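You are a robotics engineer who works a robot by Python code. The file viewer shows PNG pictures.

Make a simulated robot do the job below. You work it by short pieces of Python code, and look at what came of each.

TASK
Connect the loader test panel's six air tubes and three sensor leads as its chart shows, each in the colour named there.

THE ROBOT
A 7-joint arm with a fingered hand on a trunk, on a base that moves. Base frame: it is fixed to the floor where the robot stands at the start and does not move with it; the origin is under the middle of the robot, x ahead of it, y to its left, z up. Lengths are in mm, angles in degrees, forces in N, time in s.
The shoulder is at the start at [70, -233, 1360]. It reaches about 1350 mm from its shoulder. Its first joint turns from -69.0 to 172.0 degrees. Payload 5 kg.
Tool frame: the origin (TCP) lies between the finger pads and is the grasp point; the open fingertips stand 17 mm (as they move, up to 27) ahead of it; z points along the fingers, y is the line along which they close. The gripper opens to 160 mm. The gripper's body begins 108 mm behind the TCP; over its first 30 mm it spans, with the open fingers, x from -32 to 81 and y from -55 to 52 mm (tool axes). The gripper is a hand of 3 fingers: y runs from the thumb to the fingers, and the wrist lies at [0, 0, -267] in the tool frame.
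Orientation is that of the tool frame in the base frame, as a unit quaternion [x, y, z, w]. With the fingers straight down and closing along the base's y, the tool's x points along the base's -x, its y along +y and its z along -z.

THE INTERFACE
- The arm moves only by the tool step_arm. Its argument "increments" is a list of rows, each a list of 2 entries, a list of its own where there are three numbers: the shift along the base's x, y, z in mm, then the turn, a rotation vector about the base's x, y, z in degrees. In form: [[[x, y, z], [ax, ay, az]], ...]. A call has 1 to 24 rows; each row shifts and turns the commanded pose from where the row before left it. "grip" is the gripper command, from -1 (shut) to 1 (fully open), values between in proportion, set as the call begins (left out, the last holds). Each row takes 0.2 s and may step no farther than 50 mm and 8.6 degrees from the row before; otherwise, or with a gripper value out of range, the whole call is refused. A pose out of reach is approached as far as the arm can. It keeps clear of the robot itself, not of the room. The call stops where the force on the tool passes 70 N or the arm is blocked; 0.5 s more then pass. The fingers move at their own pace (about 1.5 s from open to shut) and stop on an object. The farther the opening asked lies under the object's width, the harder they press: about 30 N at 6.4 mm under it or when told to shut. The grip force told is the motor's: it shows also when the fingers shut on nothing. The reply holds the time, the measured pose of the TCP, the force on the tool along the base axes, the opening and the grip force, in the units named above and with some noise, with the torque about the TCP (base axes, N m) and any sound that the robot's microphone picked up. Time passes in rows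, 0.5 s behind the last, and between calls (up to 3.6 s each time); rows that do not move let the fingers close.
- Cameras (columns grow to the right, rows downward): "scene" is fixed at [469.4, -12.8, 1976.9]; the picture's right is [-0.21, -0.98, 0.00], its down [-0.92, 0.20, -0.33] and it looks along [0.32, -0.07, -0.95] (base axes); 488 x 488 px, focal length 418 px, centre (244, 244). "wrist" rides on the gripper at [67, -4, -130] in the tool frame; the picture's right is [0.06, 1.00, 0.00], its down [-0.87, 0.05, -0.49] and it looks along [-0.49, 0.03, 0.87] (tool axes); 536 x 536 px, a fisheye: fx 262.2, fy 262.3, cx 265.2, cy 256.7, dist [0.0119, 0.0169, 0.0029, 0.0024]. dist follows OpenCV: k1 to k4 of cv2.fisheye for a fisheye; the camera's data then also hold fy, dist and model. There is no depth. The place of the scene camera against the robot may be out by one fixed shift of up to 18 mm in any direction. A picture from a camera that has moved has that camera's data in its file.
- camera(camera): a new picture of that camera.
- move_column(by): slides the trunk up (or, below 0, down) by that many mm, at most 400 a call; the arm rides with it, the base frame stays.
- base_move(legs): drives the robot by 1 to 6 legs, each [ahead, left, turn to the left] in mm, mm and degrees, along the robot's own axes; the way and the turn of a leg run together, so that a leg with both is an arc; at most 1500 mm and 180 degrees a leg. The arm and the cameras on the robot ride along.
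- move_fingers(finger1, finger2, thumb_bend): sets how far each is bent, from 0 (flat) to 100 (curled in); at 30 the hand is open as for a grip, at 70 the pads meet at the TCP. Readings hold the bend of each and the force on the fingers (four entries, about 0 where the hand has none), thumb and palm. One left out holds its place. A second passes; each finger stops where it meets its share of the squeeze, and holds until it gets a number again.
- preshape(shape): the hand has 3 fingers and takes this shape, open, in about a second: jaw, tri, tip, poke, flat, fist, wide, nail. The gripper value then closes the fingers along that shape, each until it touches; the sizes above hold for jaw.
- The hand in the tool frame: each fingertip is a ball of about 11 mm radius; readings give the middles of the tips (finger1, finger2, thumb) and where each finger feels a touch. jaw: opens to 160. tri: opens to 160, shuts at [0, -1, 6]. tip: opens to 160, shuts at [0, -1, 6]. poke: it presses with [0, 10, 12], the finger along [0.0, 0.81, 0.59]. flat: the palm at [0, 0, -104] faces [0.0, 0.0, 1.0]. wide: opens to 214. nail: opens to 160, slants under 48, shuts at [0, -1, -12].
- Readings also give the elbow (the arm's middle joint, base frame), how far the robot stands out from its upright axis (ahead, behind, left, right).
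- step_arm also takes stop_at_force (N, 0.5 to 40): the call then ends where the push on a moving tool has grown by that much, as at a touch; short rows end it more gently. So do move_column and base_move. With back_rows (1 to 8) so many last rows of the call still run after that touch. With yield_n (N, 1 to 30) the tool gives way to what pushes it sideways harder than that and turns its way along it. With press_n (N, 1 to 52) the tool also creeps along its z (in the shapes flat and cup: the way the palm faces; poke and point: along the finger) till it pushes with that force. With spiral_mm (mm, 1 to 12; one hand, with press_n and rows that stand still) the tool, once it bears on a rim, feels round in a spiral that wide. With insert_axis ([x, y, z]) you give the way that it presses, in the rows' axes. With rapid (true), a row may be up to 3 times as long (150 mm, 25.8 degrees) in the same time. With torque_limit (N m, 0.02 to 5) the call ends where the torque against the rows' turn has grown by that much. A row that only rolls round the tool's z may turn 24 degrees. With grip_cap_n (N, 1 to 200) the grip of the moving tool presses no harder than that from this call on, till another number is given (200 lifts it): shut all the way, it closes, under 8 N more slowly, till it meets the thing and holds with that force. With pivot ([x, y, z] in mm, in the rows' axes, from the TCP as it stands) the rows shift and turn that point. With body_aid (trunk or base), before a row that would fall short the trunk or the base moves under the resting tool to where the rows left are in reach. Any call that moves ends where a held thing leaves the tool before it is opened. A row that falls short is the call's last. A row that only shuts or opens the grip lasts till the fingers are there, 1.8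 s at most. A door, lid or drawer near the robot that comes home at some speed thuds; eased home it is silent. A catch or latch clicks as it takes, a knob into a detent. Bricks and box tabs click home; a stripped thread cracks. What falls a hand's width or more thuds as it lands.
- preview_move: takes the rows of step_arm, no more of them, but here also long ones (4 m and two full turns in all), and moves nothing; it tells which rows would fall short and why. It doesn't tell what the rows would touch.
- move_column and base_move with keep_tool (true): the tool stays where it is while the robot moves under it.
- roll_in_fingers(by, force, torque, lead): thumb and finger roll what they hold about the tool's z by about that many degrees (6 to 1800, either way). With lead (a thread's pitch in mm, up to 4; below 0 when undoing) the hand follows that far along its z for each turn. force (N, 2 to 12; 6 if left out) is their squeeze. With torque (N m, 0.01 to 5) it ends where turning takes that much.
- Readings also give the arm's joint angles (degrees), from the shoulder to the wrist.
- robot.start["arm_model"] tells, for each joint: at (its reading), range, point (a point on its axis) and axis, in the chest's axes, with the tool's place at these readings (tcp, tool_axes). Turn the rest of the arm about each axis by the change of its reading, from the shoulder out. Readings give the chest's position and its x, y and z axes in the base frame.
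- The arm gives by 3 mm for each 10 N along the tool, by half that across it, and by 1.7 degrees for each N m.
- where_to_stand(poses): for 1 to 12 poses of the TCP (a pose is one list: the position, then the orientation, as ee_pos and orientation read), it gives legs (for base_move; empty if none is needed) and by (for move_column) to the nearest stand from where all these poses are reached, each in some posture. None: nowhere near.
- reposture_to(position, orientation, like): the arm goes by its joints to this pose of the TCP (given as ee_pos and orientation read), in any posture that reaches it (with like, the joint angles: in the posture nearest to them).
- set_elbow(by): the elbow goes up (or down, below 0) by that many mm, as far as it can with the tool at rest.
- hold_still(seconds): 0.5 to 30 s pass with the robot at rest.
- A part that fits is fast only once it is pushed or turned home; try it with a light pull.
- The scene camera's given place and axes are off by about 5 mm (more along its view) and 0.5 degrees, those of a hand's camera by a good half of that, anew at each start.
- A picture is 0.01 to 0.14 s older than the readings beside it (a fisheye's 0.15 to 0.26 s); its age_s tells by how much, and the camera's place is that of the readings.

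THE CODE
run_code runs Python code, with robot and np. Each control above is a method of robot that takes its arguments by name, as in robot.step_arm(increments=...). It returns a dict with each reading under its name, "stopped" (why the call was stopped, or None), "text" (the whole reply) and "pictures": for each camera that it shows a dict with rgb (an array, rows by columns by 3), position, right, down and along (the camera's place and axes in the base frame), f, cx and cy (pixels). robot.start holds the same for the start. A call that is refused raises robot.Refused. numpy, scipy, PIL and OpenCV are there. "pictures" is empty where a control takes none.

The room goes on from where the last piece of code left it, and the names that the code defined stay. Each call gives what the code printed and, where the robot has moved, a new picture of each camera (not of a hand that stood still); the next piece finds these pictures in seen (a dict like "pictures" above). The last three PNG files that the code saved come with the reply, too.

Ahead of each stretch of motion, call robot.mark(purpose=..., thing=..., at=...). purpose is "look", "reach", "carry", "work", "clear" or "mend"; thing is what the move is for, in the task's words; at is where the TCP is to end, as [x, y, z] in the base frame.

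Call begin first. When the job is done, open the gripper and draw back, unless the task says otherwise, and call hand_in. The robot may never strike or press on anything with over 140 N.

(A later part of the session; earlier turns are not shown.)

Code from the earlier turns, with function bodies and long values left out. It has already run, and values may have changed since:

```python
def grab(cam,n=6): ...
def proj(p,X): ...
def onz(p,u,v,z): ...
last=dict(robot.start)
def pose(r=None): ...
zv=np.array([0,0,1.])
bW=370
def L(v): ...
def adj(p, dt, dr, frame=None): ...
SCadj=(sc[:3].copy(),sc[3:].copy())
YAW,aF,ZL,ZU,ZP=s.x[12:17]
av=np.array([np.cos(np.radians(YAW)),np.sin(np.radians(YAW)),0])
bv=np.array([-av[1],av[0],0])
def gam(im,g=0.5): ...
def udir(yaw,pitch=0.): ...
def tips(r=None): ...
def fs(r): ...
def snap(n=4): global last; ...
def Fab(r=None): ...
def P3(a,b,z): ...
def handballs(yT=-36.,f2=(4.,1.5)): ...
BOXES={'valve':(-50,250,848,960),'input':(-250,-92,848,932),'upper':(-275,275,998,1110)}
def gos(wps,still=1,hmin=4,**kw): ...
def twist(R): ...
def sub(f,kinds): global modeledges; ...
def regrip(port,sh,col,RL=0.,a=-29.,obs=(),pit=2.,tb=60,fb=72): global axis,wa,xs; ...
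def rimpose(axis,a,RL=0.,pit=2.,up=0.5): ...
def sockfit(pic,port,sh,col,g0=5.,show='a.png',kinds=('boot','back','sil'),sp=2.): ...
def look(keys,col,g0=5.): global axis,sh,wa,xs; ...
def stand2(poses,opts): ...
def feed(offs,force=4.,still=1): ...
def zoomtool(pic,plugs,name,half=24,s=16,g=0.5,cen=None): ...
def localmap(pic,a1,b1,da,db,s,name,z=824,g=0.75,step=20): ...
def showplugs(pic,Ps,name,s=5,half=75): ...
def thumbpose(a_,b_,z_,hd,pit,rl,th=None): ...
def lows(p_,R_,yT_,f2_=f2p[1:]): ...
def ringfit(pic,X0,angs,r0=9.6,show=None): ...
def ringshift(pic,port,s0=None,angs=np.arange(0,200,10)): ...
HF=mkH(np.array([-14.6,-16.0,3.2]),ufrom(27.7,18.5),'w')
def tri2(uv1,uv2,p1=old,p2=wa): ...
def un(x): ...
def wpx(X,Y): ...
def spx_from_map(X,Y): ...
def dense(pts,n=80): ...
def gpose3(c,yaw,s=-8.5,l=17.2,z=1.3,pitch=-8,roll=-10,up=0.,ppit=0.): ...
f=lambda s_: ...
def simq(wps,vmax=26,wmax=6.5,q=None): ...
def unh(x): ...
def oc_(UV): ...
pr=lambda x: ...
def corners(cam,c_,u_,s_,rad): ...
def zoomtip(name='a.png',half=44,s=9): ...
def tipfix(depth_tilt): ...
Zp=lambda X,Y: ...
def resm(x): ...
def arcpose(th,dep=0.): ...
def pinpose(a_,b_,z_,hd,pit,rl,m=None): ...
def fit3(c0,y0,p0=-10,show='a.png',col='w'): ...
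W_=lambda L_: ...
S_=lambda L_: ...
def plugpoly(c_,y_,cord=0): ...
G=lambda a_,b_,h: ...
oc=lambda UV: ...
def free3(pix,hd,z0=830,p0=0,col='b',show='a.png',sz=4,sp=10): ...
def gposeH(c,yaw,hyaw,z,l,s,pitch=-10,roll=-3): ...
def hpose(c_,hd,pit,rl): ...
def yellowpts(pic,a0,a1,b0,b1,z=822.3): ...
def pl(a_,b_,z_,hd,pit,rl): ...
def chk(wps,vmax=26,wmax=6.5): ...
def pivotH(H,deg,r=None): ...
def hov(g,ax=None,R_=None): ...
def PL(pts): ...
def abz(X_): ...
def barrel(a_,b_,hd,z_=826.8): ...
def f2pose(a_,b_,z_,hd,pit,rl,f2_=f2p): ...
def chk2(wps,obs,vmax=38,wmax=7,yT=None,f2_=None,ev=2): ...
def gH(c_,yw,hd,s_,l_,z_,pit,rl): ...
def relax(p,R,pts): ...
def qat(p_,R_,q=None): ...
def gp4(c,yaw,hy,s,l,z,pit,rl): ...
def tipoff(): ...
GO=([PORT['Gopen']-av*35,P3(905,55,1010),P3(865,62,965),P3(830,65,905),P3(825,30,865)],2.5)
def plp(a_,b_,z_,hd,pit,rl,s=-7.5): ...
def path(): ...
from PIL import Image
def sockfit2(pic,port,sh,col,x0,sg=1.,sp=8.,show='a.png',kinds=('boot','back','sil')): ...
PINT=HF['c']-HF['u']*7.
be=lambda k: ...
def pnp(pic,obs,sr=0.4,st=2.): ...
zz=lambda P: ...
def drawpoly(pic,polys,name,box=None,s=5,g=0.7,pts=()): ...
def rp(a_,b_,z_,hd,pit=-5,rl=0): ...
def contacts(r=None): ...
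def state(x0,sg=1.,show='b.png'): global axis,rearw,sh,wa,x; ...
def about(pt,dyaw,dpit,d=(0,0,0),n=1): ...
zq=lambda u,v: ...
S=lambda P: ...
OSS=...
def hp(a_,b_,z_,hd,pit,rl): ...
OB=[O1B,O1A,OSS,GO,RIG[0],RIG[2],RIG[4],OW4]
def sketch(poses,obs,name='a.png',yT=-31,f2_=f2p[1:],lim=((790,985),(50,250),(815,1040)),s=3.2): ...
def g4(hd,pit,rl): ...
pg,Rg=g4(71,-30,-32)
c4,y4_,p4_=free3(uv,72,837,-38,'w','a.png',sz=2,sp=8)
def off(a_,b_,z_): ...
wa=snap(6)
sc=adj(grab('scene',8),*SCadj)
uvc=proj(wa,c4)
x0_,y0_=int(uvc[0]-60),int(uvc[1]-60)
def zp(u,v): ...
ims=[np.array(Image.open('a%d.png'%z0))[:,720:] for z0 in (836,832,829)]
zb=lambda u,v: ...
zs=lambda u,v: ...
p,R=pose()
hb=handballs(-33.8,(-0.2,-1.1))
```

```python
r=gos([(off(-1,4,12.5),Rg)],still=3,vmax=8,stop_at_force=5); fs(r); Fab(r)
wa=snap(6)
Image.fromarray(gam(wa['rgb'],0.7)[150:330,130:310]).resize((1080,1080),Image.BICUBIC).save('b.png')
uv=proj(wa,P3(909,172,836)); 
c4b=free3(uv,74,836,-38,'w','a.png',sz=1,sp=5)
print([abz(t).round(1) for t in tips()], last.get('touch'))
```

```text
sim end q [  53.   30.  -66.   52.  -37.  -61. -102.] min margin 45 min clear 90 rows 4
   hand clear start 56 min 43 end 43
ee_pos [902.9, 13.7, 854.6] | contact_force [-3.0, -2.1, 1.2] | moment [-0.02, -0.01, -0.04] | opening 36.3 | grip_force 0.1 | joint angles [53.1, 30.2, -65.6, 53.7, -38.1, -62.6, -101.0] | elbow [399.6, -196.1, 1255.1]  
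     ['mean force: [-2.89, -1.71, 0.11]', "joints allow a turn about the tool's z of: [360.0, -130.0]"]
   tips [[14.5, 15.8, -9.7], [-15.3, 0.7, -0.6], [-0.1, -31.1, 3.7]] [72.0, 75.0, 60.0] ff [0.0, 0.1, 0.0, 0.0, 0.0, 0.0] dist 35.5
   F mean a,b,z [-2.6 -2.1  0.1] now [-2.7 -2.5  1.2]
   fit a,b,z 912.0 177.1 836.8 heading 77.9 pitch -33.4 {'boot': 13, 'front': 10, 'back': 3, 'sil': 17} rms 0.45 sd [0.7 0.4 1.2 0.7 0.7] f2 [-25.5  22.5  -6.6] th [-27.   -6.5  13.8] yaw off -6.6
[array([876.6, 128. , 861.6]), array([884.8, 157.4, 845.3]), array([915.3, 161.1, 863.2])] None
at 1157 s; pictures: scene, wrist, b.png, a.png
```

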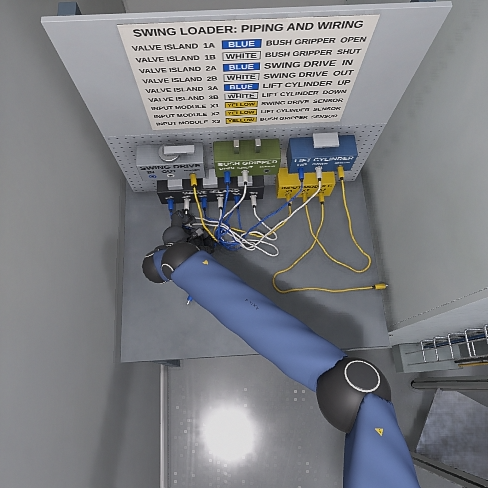

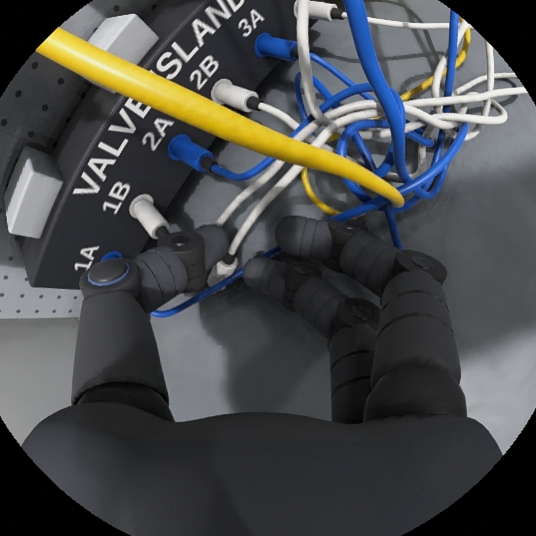

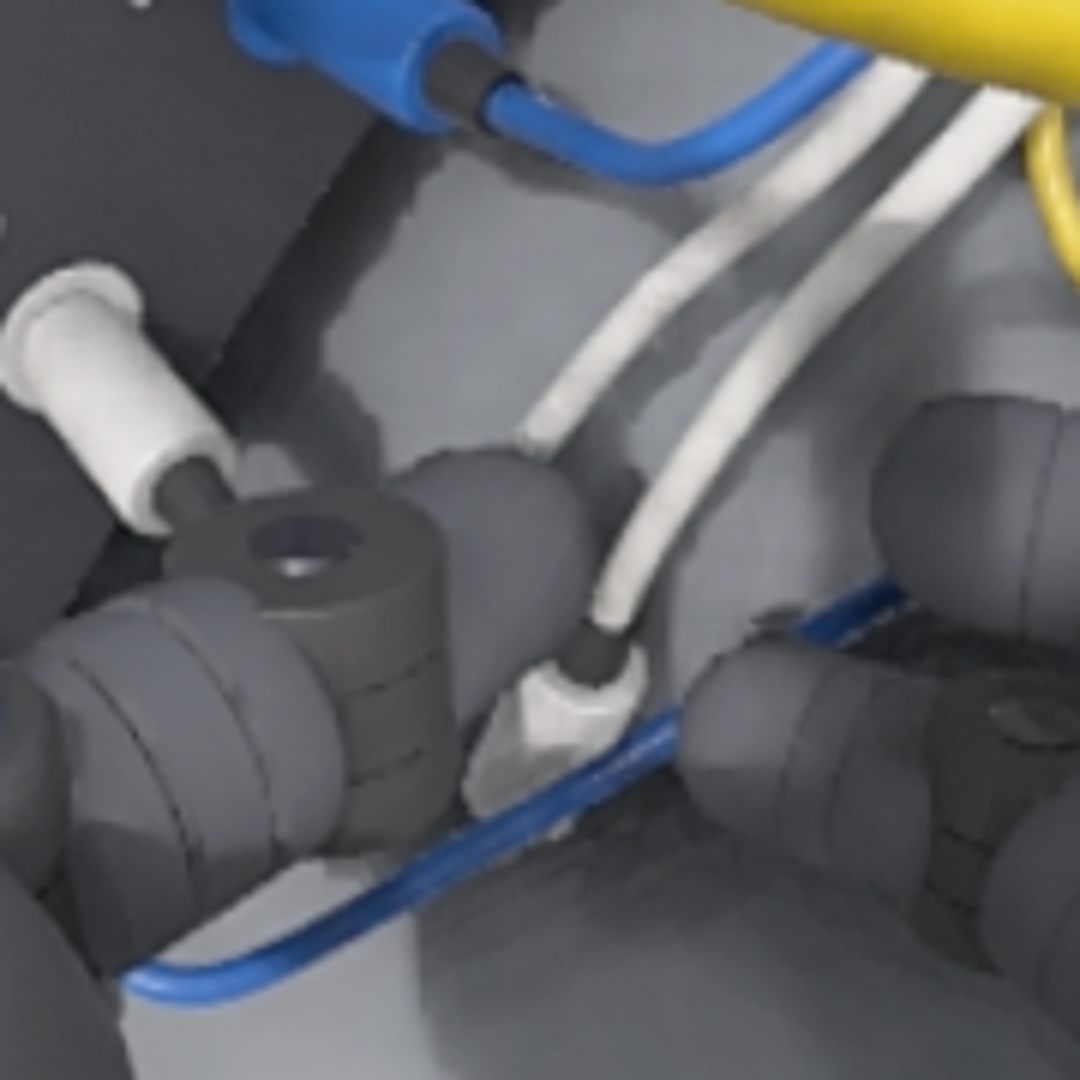

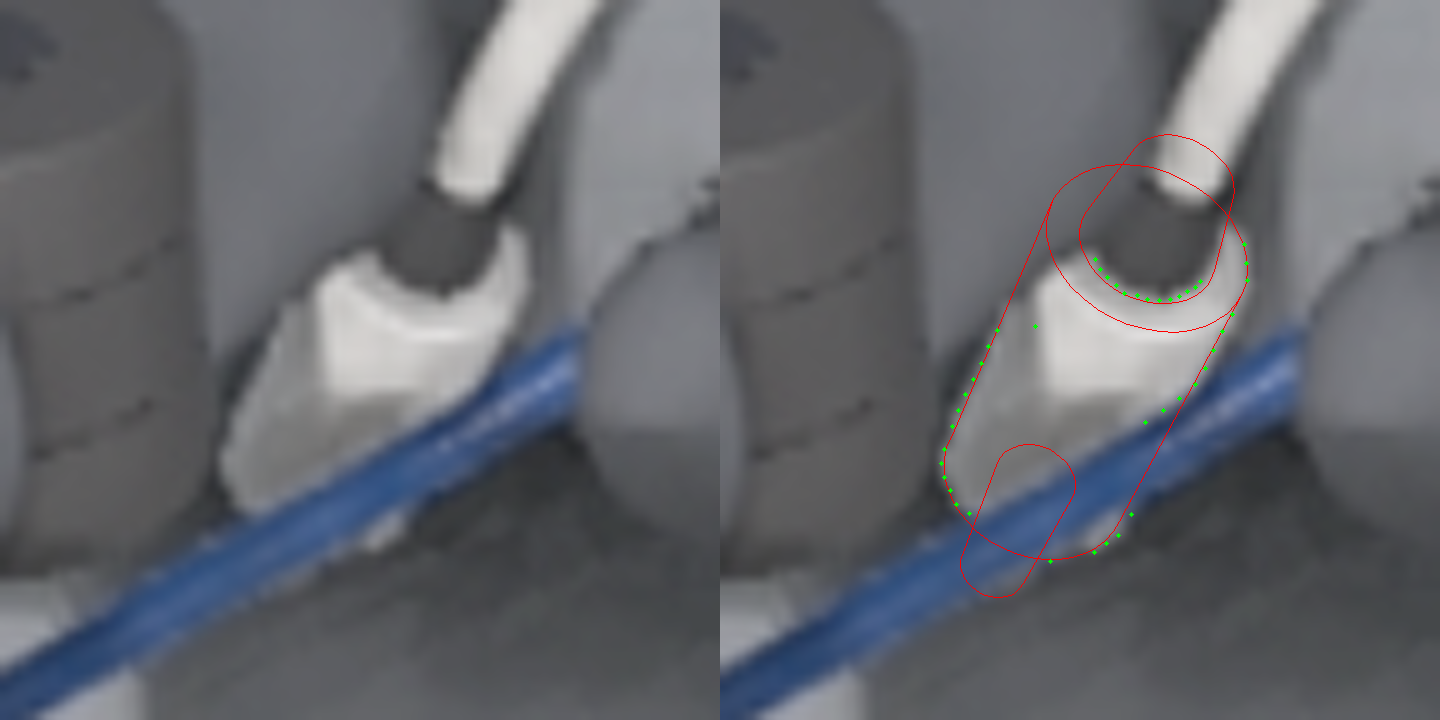

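```python
r=gos([(off(5,12,10.5),Rg),(off(10,18,5),Rg)],still=3,vmax=7,stop_at_force=5); fs(r); Fab(r)
wa=snap(6)
Image.fromarray(gam(wa['rgb'],0.7)[150:330,130:310]).resize((1080,1080),Image.BICUBIC).save('b.png')
print([abz(t).round(1) for t in tips()], last.get('touch'))
```

```text
sim end q [  54.   27.  -67.   47.  -35.  -59. -103.] min margin 45 min clear 76 rows 5
   hand clear start 45 min 33 end 33
ee_pos [912.2, 24.1, 849.3] | contact_force [-5.7, -2.4, 1.2] | moment [0.03, -0.07, -0.03] | opening 34.6 | grip_force 0.0 | joint angles [54.1, 28.4, -66.7, 50.1, -36.5, -61.2, -102.0] | elbow [407.1, -176.8, 1259.0] | STOP stopped in row 6: the force on the tool changed by as much as was asked; the commanded pose now lies on the row's line, as far along as the tool got
     ["joints allow a turn about the tool's z of: [360.0, -130.0]", "stopped in row 6: the force on the tool changed by as much as was asked; the commanded pose now lies on the row's line, as far along as the tool got"]
   tips [[14.5, 15.8, -9.7], [-15.3, 0.7, -0.6], [-0.3, -29.2, 3.6]] [72.0, 75.0, 60.0] ff [0.0, 0.0, 0.0, 0.1, 0.1, 0.1] dist 33.7
   F mean a,b,z [-5.3 -3.2  1.2] now [-5.3 -3.2  1.2]
[array([886.7, 140.5, 856.6]), array([895.1, 169.8, 840.4]), array([924. , 172.5, 857.5])] None
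at 1159 s; pictures: scene, wrist, b.png
```

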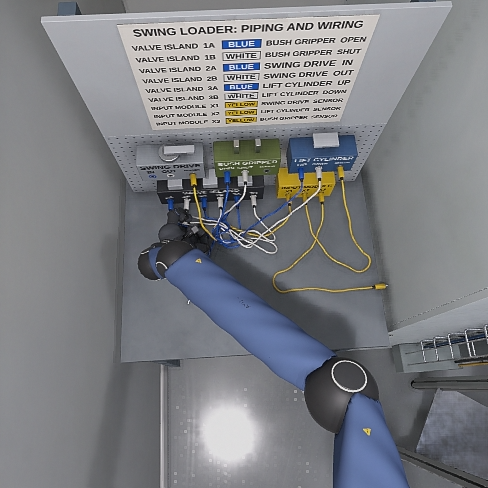

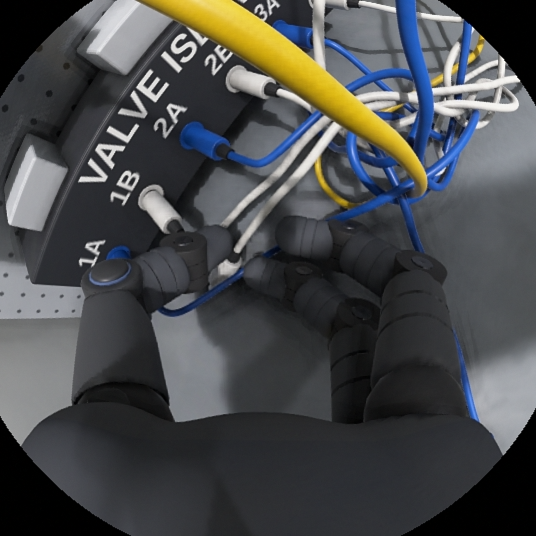

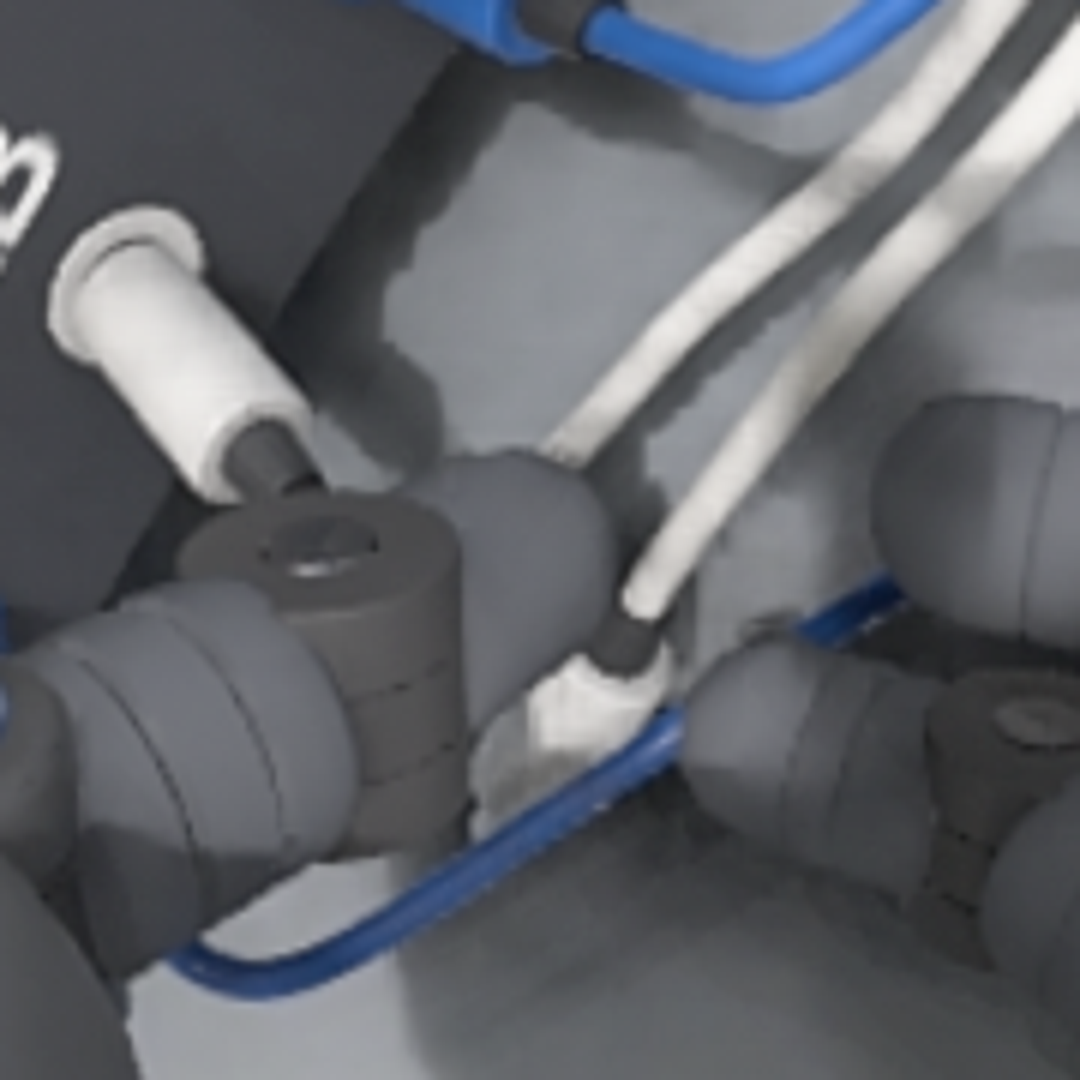

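```python
for z0,p0 in ((836,-35),):
    c4b=free3(zb(560,760),72,z0,p0,'w','a.png',sz=1.5,sp=6)
p,R=pose()
pin_=c4b[0]-udir(c4b[1],c4b[2])*7
print('pinch pt',abz(pin_).round(1),'HF coords',(HF['F'].T@(R.T@(pin_-p))).round(1),'PINT',(HF['F'].T@PINT).round(1))
sc=adj(grab('scene',8),*SCadj)
drawpoly(sc,[],'b.png',box=(150,180,290,320),s=7)
Image.fromarray(gam(wa['rgb'],0.8)[0:280,220:520]).resize((1200,1120),Image.BICUBIC).save('c.png')
```

```text
fit a,b,z 920.2 186.1 834.9 heading 73.4 pitch -30.0 {'boot': 12, 'front': 7, 'back': 3, 'sil': 15} rms 0.53 sd [1.  0.5 1.7 0.8 0.9] f2 [-22.5  19.4  -6.7] th [-21.7  -7.5  13.6] yaw off -2.5
pinch pt [918.5 180.3 838.4] HF coords [ 28.6 -10.9  -1. ] PINT [13.3 -6.5  5. ]
at 1159 s; pictures: a.png, b.png, c.png
```

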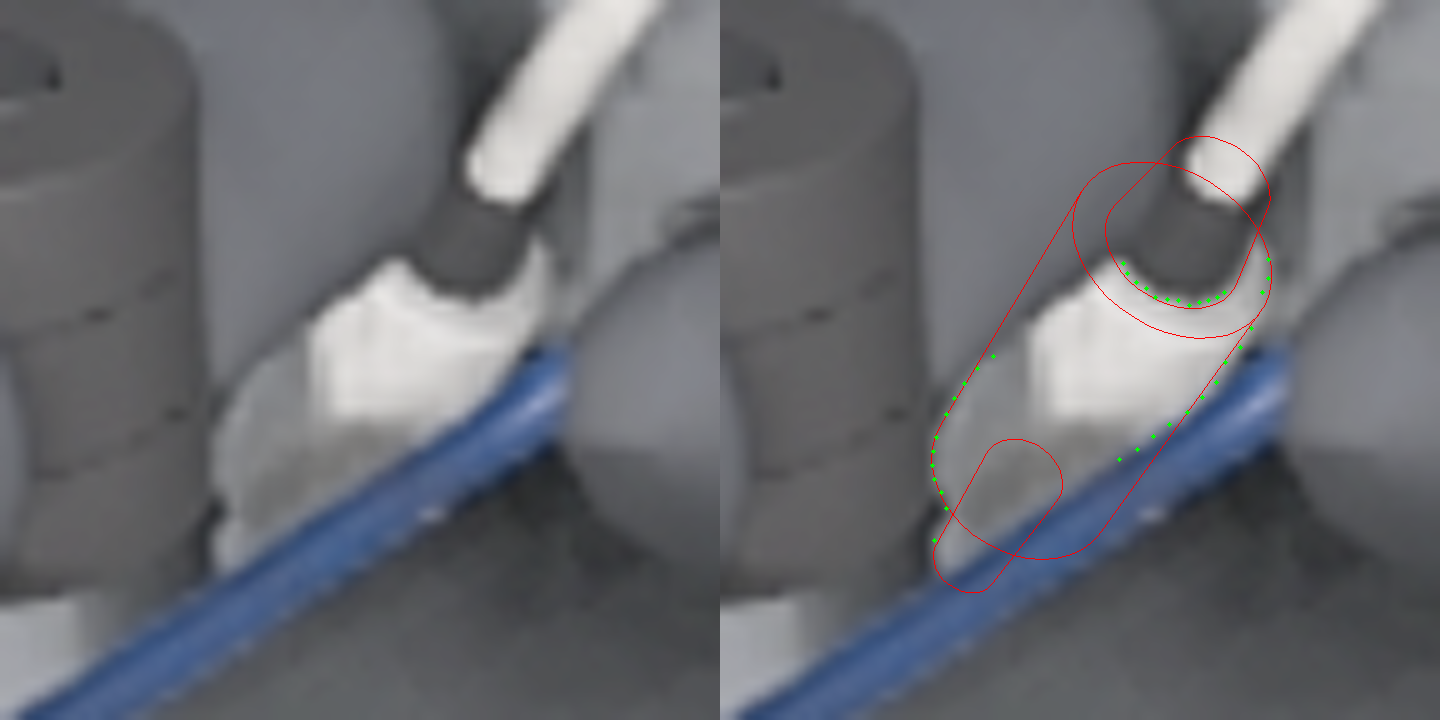

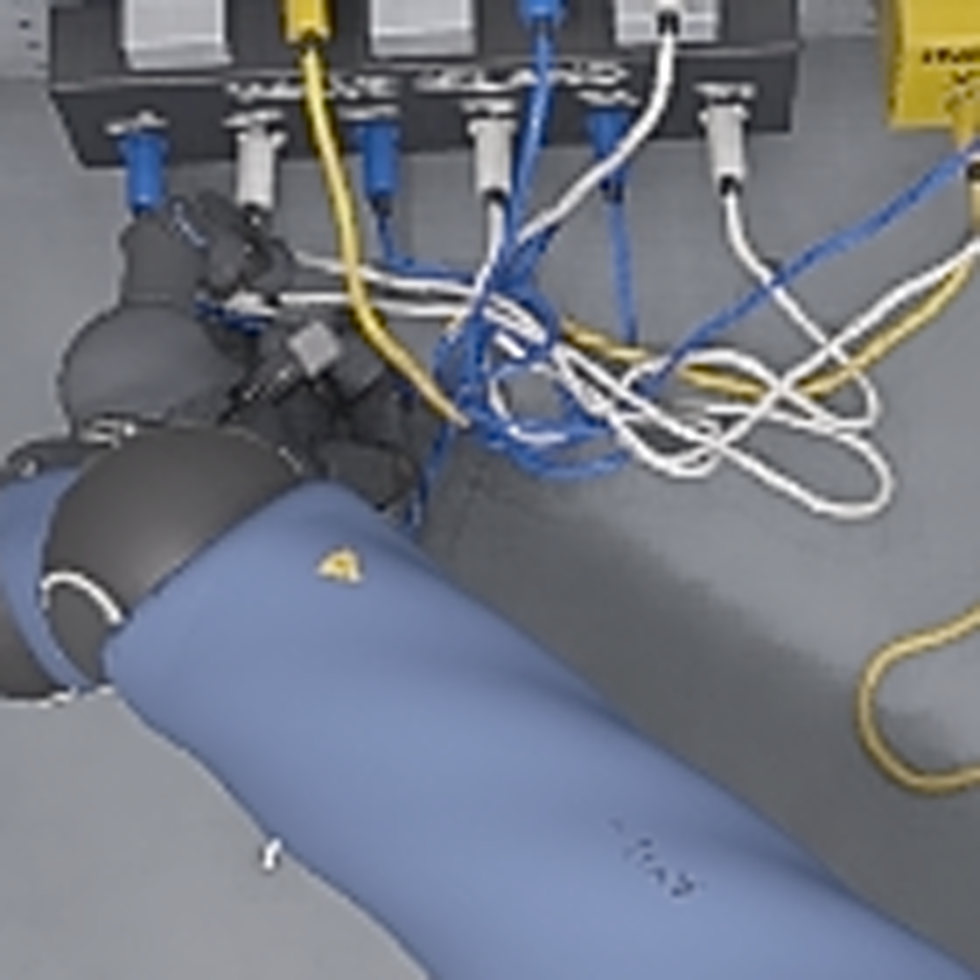

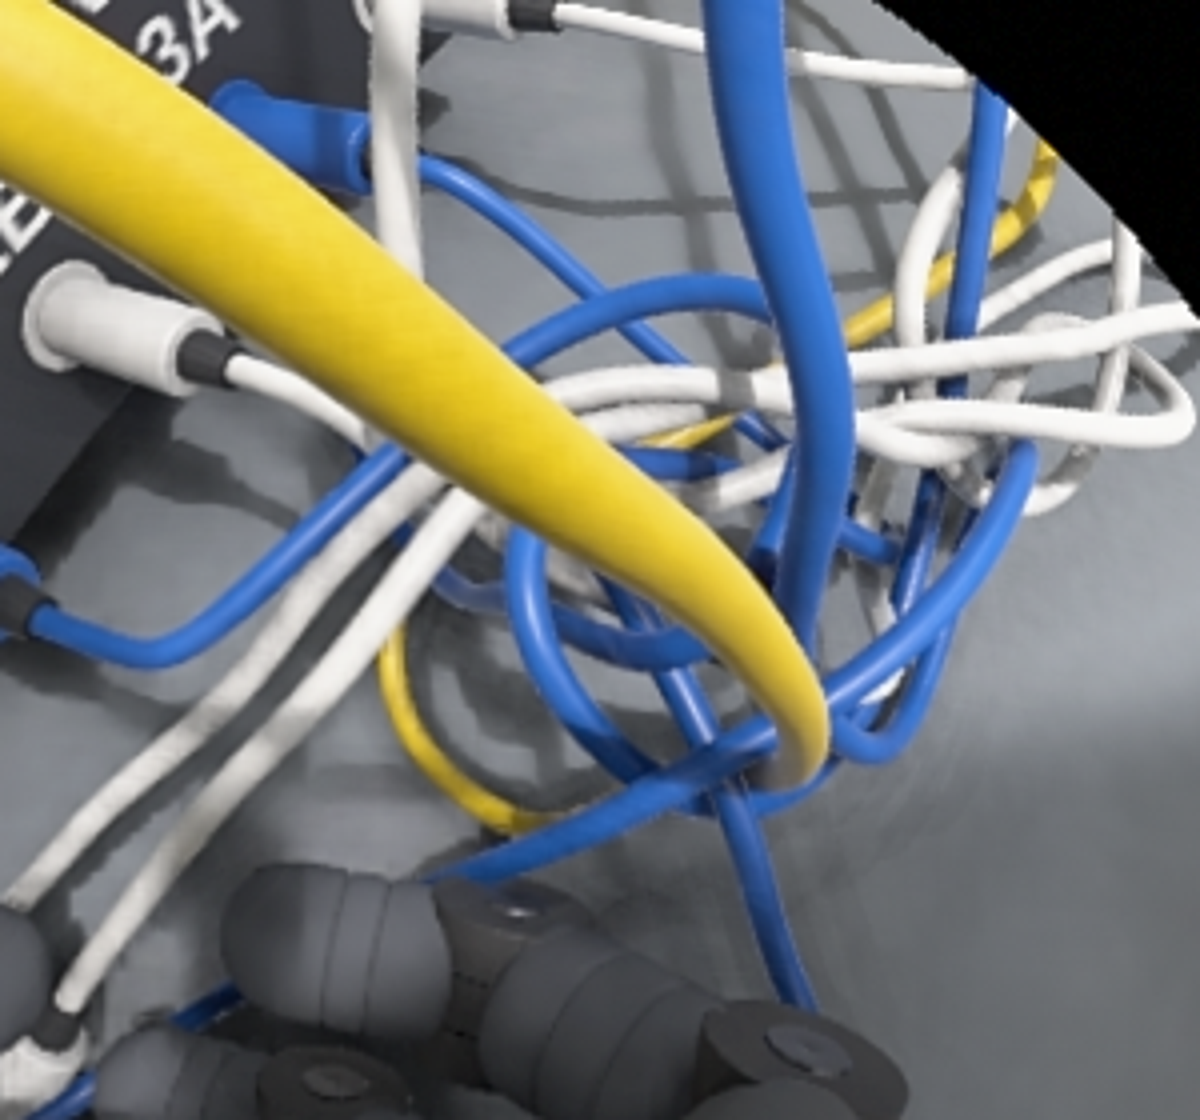

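```python
p,R=pose()
def rel(a_,b_,z_,p_=None): return (p if p_ is None else p_)+av*a_+bv*b_+zv*z_
wps=[(rel(-9,0,6),Rg),(rel(-14,5,22),Rg),(rel(-10,14,50),Rg)]
chk2(wps,OB,vmax=12,ev=1)
```

```text
0 [900. 158. 848.] q [  54.   28.  -67.   48.  -36.  -60. -103.] hc 35.8 [-1.6, 2.5, 10.2, 53.8, 10.0, 22.2, 89.9, -5.6]
1 [895. 158. 851.] q [  54.   28.  -67.   50.  -37.  -61. -102.] hc 41.0 [-0.9, 1.2, 13.2, 52.8, 14.4, 27.0, 93.2, -1.0]
2 [889. 159. 858.] q [  54.   29.  -66.   52.  -38.  -62. -101.] hc 46.7 [-0.4, -4.3, 19.0, 50.7, 18.2, 33.5, 95.7, 5.4]
3 [886. 162. 868.] q [  54.   29.  -65.   53.  -39.  -63. -101.] hc 49.6 [0.3, -13.1, 26.6, 50.1, 18.3, 37.6, 95.8, 12.9]
4 [886. 165. 878.] q [  54.   29.  -64.   54.  -41.  -64. -100.] hc 49.9 [6.9, -8.7, 33.0, 50.3, 20.1, 38.6, 94.4, 20.1]
5 [887. 168. 887.] q [  54.   29.  -63.   54.  -42.  -65. -100.] hc 49.0 [15.0, 1.1, 36.0, 51.7, 24.1, 37.0, 92.5, 27.9]
6 [889. 171. 895.] q [  54.   29.  -62.   55.  -42.  -65. -100.] hc 47.1 [21.6, 8.7, 35.6, 53.5, 28.0, 36.6, 89.6, 33.4]
7 [890. 172. 898.] q [  54.   29.  -62.   55.  -43.  -65. -100.] hc 45.8 [24.8, 12.3, 35.3, 54.6, 30.1, 36.7, 87.8, 35.8]
at 1159 s; pictures: none, as the robot has not moved
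```

```python
robot.mark(purpose='mend',thing='white air tube plug (2B to swing drive out)',at=L(wps[-1][0]))
r=gos(wps,still=4,vmax=12); fs(r); Fab(r)
wa=snap(6)
Image.fromarray(gam(wa['rgb'],0.7)[130:340,130:340]).resize((1050,1050),Image.BICUBIC).save('b.png')
sc=adj(grab('scene',8),*SCadj)
drawpoly(sc,[],'c.png',box=(150,180,290,320),s=7)
print([abz(t).round(1) for t in tips()], last.get('touch'))
```

```text
sim end q [  54.   29.  -62.   55.  -43.  -65. -100.] min margin 41 min clear 65 rows 7
   hand clear start 36 min 41 end 46
ee_pos [904.6, 40.4, 898.2] | contact_force [0.3, 0.7, -0.4] | moment [0.0, -0.01, 0.01] | opening 39.3 | grip_force 0.0 | joint angles [54.3, 29.5, -62.0, 55.9, -43.5, -66.4, -99.0] | elbow [408.3, -184.6, 1265.3]  
     ['mean force: [0.28, -0.17, -0.05]', "joints allow a turn about the tool's z of: [360.0, -130.0]"]
   tips [[14.5, 15.8, -9.7], [-15.3, 0.7, -0.6], [-0.4, -33.6, 5.9]] [72.0, 75.0, 59.0] ff [0.0, 0.0, 0.0, 0.0, 0.1, 0.0] dist 38.0
   F mean a,b,z [ 0.3 -0.1 -0. ] now [ 0.2  0.7 -0.4]
[array([875.4, 154.3, 904.6]), array([883.8, 183.7, 888.4]), array([917.3, 188.2, 905.5])] None
at 1161 s; pictures: scene, wrist, b.png, c.png
```

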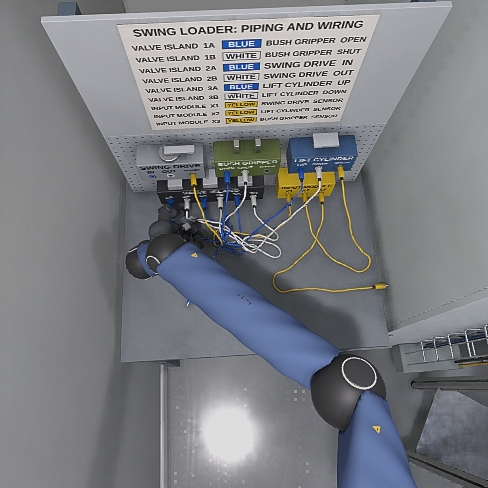

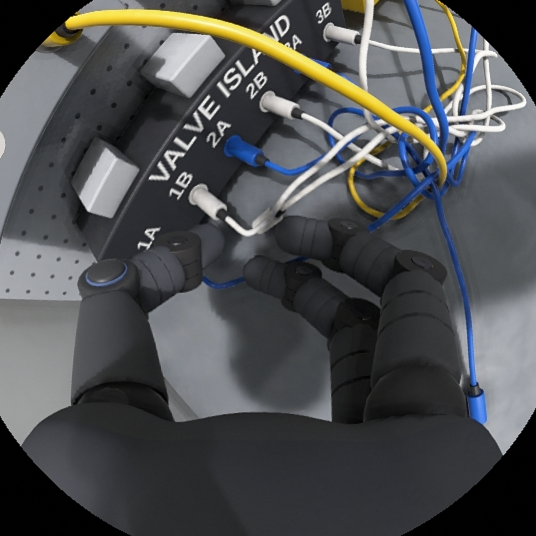

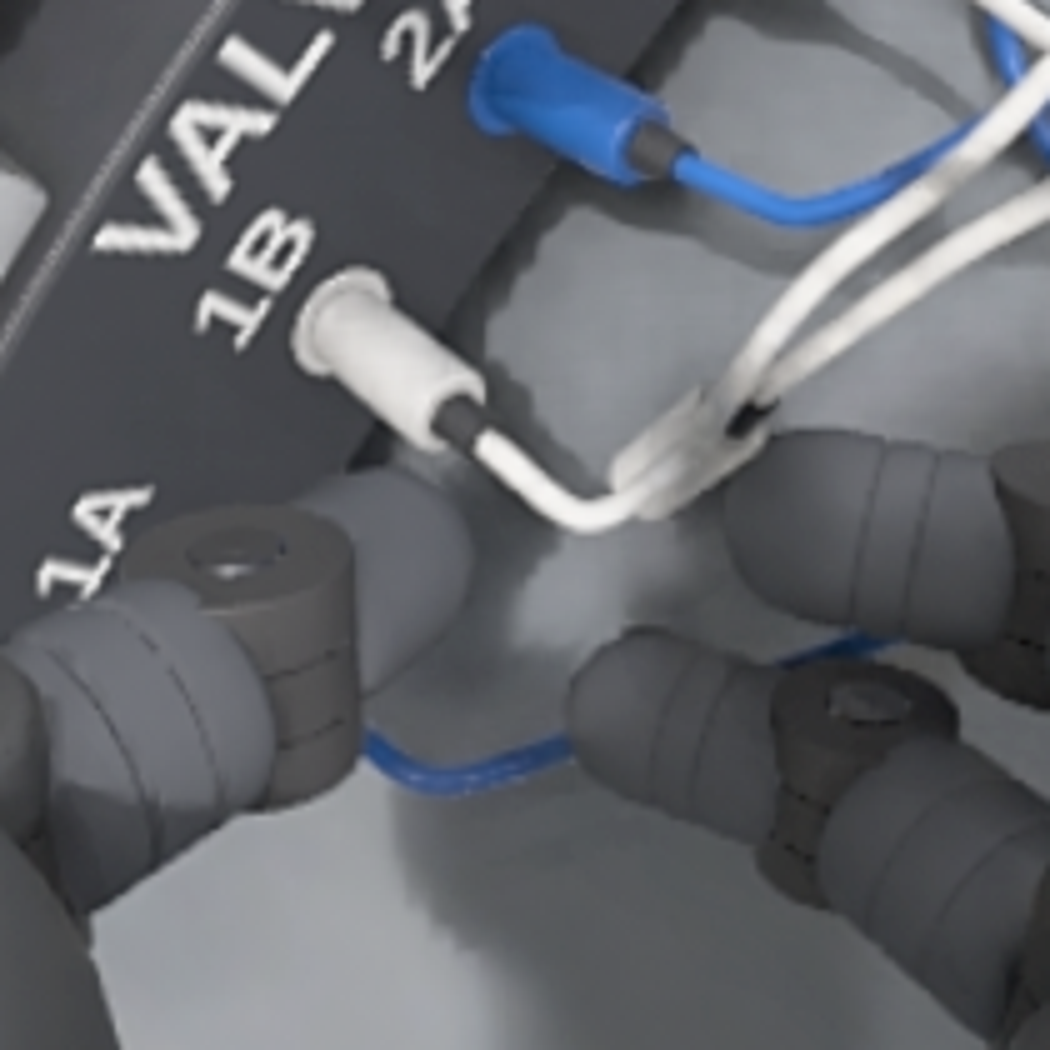

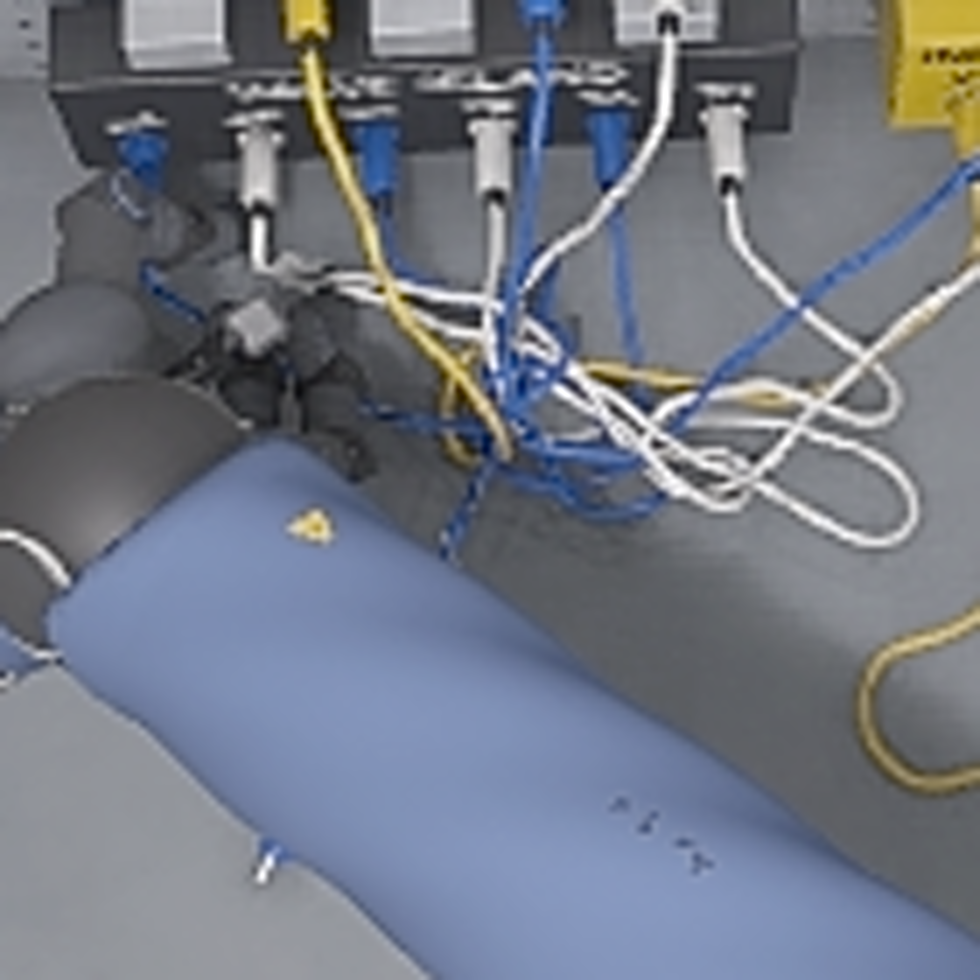

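```python
zb=lambda u,v:(130+(u+.5)/5-.5,130+(v+.5)/5-.5)
zs=lambda u,v:(150+(u+.5)/7-.5,180+(v+.5)/7-.5)
c4b=free3(zb(688,455),60,835,-30,'w','a.png',sz=2,sp=8)
for nm,pts in (('1B',[(480,440),(540,495),(590,520),(660,480),(730,390),(800,290),(900,215),(1000,120)]),('w4',[(770,400),(850,330),(950,255),(1040,200)]),('1A',[(365,740),(400,770),(450,785),(565,750),(790,665),(890,640)])):
    for q_ in pts:
        print(nm,q_,[abz(onz(wa,*zb(*q_),z_)).round()[:2].tolist() for z_ in (845,855,865,875,885,895)])
for nm,pts in (('1B',[(260,215),(260,260),(290,275),(340,277),(400,283),(450,293)]),('w4',[(330,287),(370,297),(430,320),(470,335)]),('1A',[(148,275),(170,298),(200,315),(365,410),(420,422)])):
    for q_ in pts:
        print(nm,'scene',q_,[abz(onz(sc,*zs(*q_),z_)).round()[:2].tolist() for z_ in (845,855,865,875,885,895)])
Image.fromarray(gam(wa['rgb'],0.7)[70:270,230:470]).resize((1200,1000),Image.BICUBIC).save('b.png')
```

```text
fit a,b,z 927.3 157.5 836.2 heading 53.4 pitch -34.3 {'boot': 8, 'front': 14, 'back': 3, 'sil': 22} rms 0.32 sd [0.9 0.1 1.8 0.6 1. ] f2 [-33.5  50.5  40.2] th [-23.7  26.3  67.8] yaw off 17.7
1B (480, 440) [[956.0, 177.0], [950.0, 176.0], [943.0, 174.0], [936.0, 173.0], [930.0, 172.0], [923.0, 171.0]]
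1B (540, 495) [[940.0, 178.0], [934.0, 176.0], [928.0, 175.0], [923.0, 174.0], [917.0, 173.0], [911.0, 171.0]]
1B (590, 520) [[930.0, 176.0], [924.0, 175.0], [919.0, 173.0], [914.0, 172.0], [909.0, 171.0], [903.0, 170.0]]
1B (660, 480) [[924.0, 164.0], [919.0, 163.0], [914.0, 163.0], [909.0, 162.0], [904.0, 162.0], [899.0, 161.0]]
1B (730, 390) [[923.0, 146.0], [918.0, 146.0], [913.0, 146.0], [908.0, 147.0], [903.0, 147.0], [898.0, 148.0]]
1B (800, 290) [[923.0, 126.0], [918.0, 127.0], [914.0, 129.0], [909.0, 130.0], [904.0, 132.0], [899.0, 133.0]]
1B (900, 215) [[917.0, 107.0], [912.0, 109.0], [908.0, 112.0], [903.0, 114.0], [899.0, 117.0], [894.0, 120.0]]
1B (1000, 120) [[913.0, 84.0], [908.0, 88.0], [904.0, 92.0], [900.0, 96.0], [895.0, 99.0], [891.0, 103.0]]
w4 (770, 400) [[916.0, 143.0], [912.0, 144.0], [907.0, 144.0], [903.0, 145.0], [898.0, 146.0], [893.0, 146.0]]
w4 (850, 330) [[912.0, 127.0], [908.0, 128.0], [904.0, 130.0], [899.0, 131.0], [895.0, 133.0], [890.0, 134.0]]
w4 (950, 255) [[906.0, 108.0], [902.0, 111.0], [898.0, 113.0], [894.0, 116.0], [890.0, 118.0], [886.0, 120.0]]
w4 (1040, 200) [[900.0, 93.0], [896.0, 96.0], [892.0, 100.0], [888.0, 103.0], [885.0, 106.0], [881.0, 109.0]]
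1A (365, 740) [[941.0, 230.0], [935.0, 226.0], [930.0, 222.0], [924.0, 218.0], [918.0, 214.0], [912.0, 210.0]]
1A (400, 770) [[932.0, 230.0], [927.0, 226.0], [921.0, 222.0], [916.0, 218.0], [910.0, 214.0], [905.0, 210.0]]
1A (450, 785) [[923.0, 225.0], [918.0, 221.0], [913.0, 218.0], [908.0, 214.0], [903.0, 210.0], [898.0, 206.0]]
1A (565, 750) [[910.0, 207.0], [905.0, 204.0], [901.0, 202.0], [897.0, 199.0], [893.0, 196.0], [888.0, 193.0]]
1A (790, 665) [[888.0, 174.0], [885.0, 173.0], [882.0, 172.0], [879.0, 171.0], [876.0, 170.0], [873.0, 169.0]]
1A (890, 640) [[878.0, 162.0], [875.0, 162.0], [873.0, 161.0], [870.0, 161.0], [868.0, 160.0], [865.0, 160.0]]
1B scene (260, 215) [[954.0, 175.0], [949.0, 174.0], [945.0, 173.0], [940.0, 172.0], [936.0, 170.0], [931.0, 169.0]]
1B scene (260, 260) [[933.0, 175.0], [929.0, 174.0], [925.0, 173.0], [920.0, 172.0], [916.0, 171.0], [912.0, 170.0]]
1B scene (290, 275) [[926.0, 163.0], [921.0, 162.0], [917.0, 161.0], [913.0, 160.0], [909.0, 159.0], [905.0, 158.0]]
1B scene (340, 277) [[924.0, 142.0], [919.0, 141.0], [915.0, 140.0], [911.0, 140.0], [907.0, 139.0], [903.0, 138.0]]
1B scene (400, 283) [[919.0, 117.0], [915.0, 117.0], [911.0, 116.0], [907.0, 116.0], [903.0, 115.0], [899.0, 114.0]]
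1B scene (450, 293) [[914.0, 97.0], [910.0, 96.0], [906.0, 96.0], [902.0, 95.0], [897.0, 95.0], [893.0, 95.0]]
w4 scene (330, 287) [[919.0, 146.0], [915.0, 146.0], [911.0, 145.0], [907.0, 144.0], [903.0, 143.0], [899.0, 142.0]]
w4 scene (370, 297) [[914.0, 130.0], [910.0, 129.0], [906.0, 128.0], [902.0, 128.0], [898.0, 127.0], [894.0, 126.0]]
w4 scene (430, 320) [[902.0, 105.0], [898.0, 105.0], [894.0, 104.0], [890.0, 104.0], [886.0, 103.0], [882.0, 103.0]]
w4 scene (470, 335) [[894.0, 89.0], [891.0, 89.0], [887.0, 88.0], [883.0, 88.0], [879.0, 88.0], [875.0, 87.0]]
1A scene (148, 275) [[929.0, 222.0], [925.0, 220.0], [921.0, 219.0], [916.0, 217.0], [912.0, 216.0], [908.0, 214.0]]
1A scene (170, 298) [[918.0, 213.0], [914.0, 211.0], [910.0, 210.0], [906.0, 208.0], [902.0, 207.0], [898.0, 206.0]]
1A scene (200, 315) [[910.0, 200.0], [906.0, 199.0], [902.0, 198.0], [898.0, 196.0], [894.0, 195.0], [890.0, 194.0]]
1A scene (365, 410) [[864.0, 134.0], [860.0, 133.0], [857.0, 132.0], [853.0, 131.0], [850.0, 130.0], [846.0, 130.0]]
1A scene (420, 422) [[857.0, 111.0], [854.0, 111.0], [850.0, 110.0], [847.0, 110.0], [843.0, 109.0], [840.0, 108.0]]
at 1161 s; pictures: a.png, b.png
```

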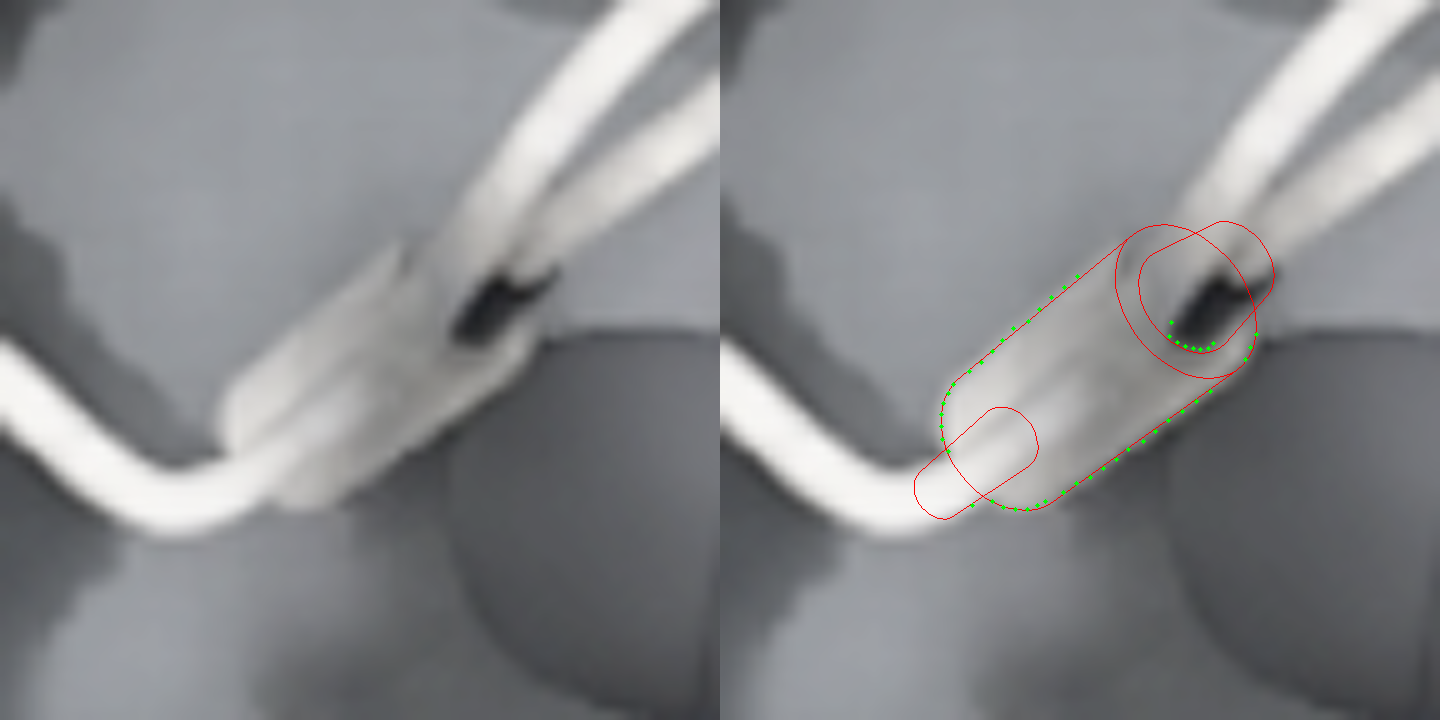

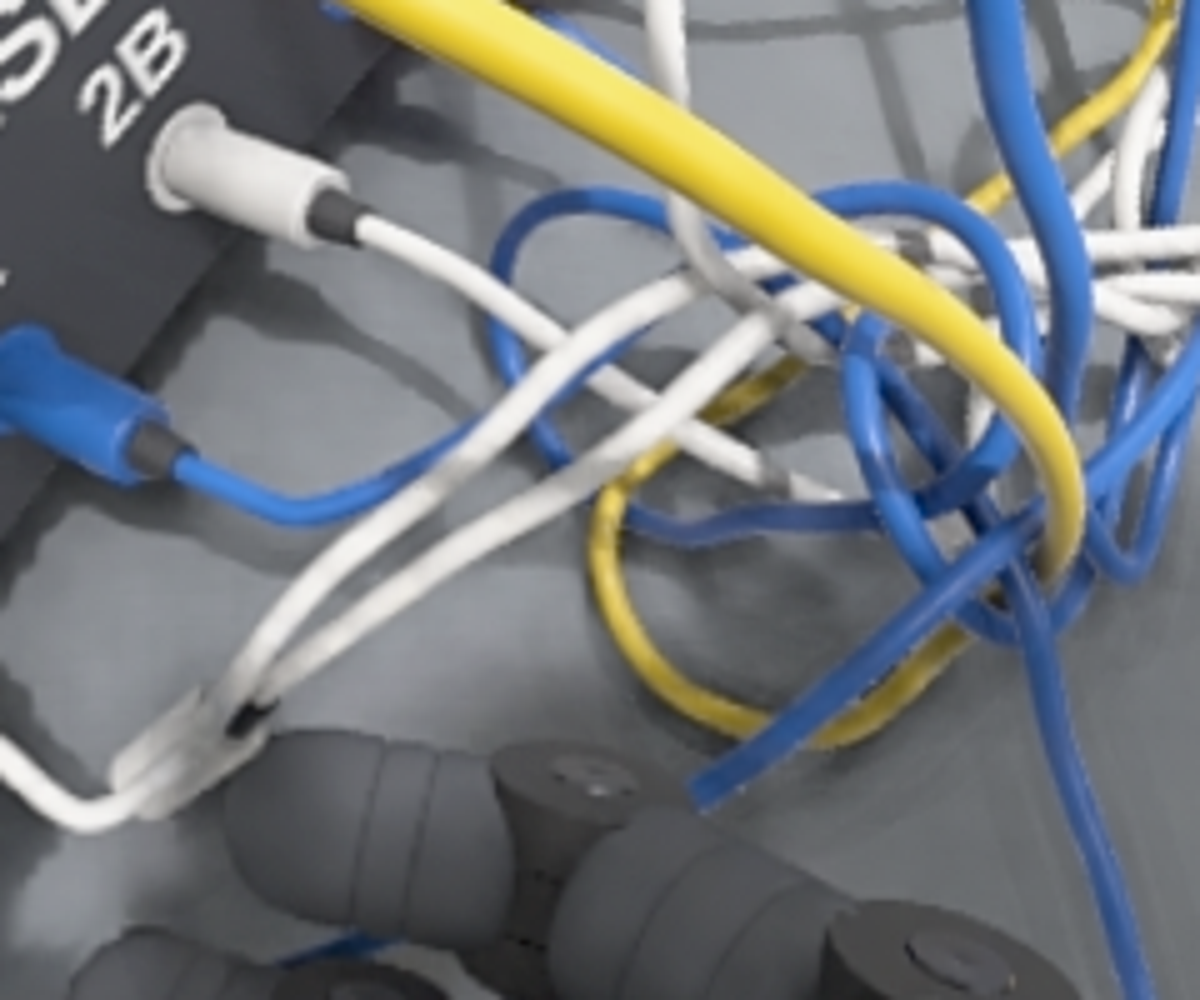

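```python
print(HF['F'].round(2), PINT.round(1), BOXES, aF, bW)
print([ (abz(np.array(x_)).round().tolist()) for x_ in OSS[0]])
print([ (abz(np.array(x_)).round().tolist()) for x_ in GO[0]])
print(robot.start['text'][:3000])
```

```text
[[-0.84 -0.51 -0.17]
 [-0.44  0.83 -0.34]
 [ 0.32 -0.21 -0.93]] [ -8.7 -12.9   1. ] {'valve': (-50, 250, 848, 960), 'input': (-250, -92, 848, 932), 'upper': (-275, 275, 1001, 1110)} 974.2564159422556 370
[[940.0, 139.0, 1021.0], [918.0, 134.0, 1014.0], [905.0, 130.0, 1008.0], [892.0, 124.0, 999.0], [876.0, 119.0, 986.0], [861.0, 114.0, 971.0], [850.0, 106.0, 960.0], [843.0, 97.0, 944.0], [831.0, 83.0, 912.0], [822.0, 70.0, 875.0]]
[[939.0, 51.0, 1024.0], [905.0, 55.0, 1010.0], [865.0, 62.0, 965.0], [830.0, 65.0, 905.0], [825.0, 30.0, 865.0]]
clock: 0.0
ee_pos: [481.5, -340.4, 1158.2]
orientation: [-0.001, 1.0, 0.001, -0.001]
contact_force: [0.1, -0.7, 0.4]
moment: [0.01, 0.01, 0.0]
opening: 159.9
grip_force: 0.0
shape: jaw
bend: [30.0, 30.0, 30.0]
finger forces: [0.1, 0.1, 0.0, 0.0, 0.0, 0.0]
fingertips: [[13.6, 90.0, 7.2], [-15.4, 89.9, 7.4], [0.1, -91.5, 5.5]]
joint angles: [-20.1, 132.0, 25.7, 142.0, -57.6, 22.3, 75.6]
elbow: [236.8, -642.9, 1711.7]
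trunk travel left (down, up): [-750.0, 190.0]
robot x, y, heading: [-2.0, 0.5, -0.2]
stands out: [537.0, 280.0, 280.0, 743.0]
chest position: [2.6, -7.2, 1359.0]
chest axes: [[1.0, 0.0, -0.0026], [0.0, 1.0, 0.0047], [0.0026, -0.0047, 1.0]]
at 1161 s; pictures: none, as the robot has not moved
```

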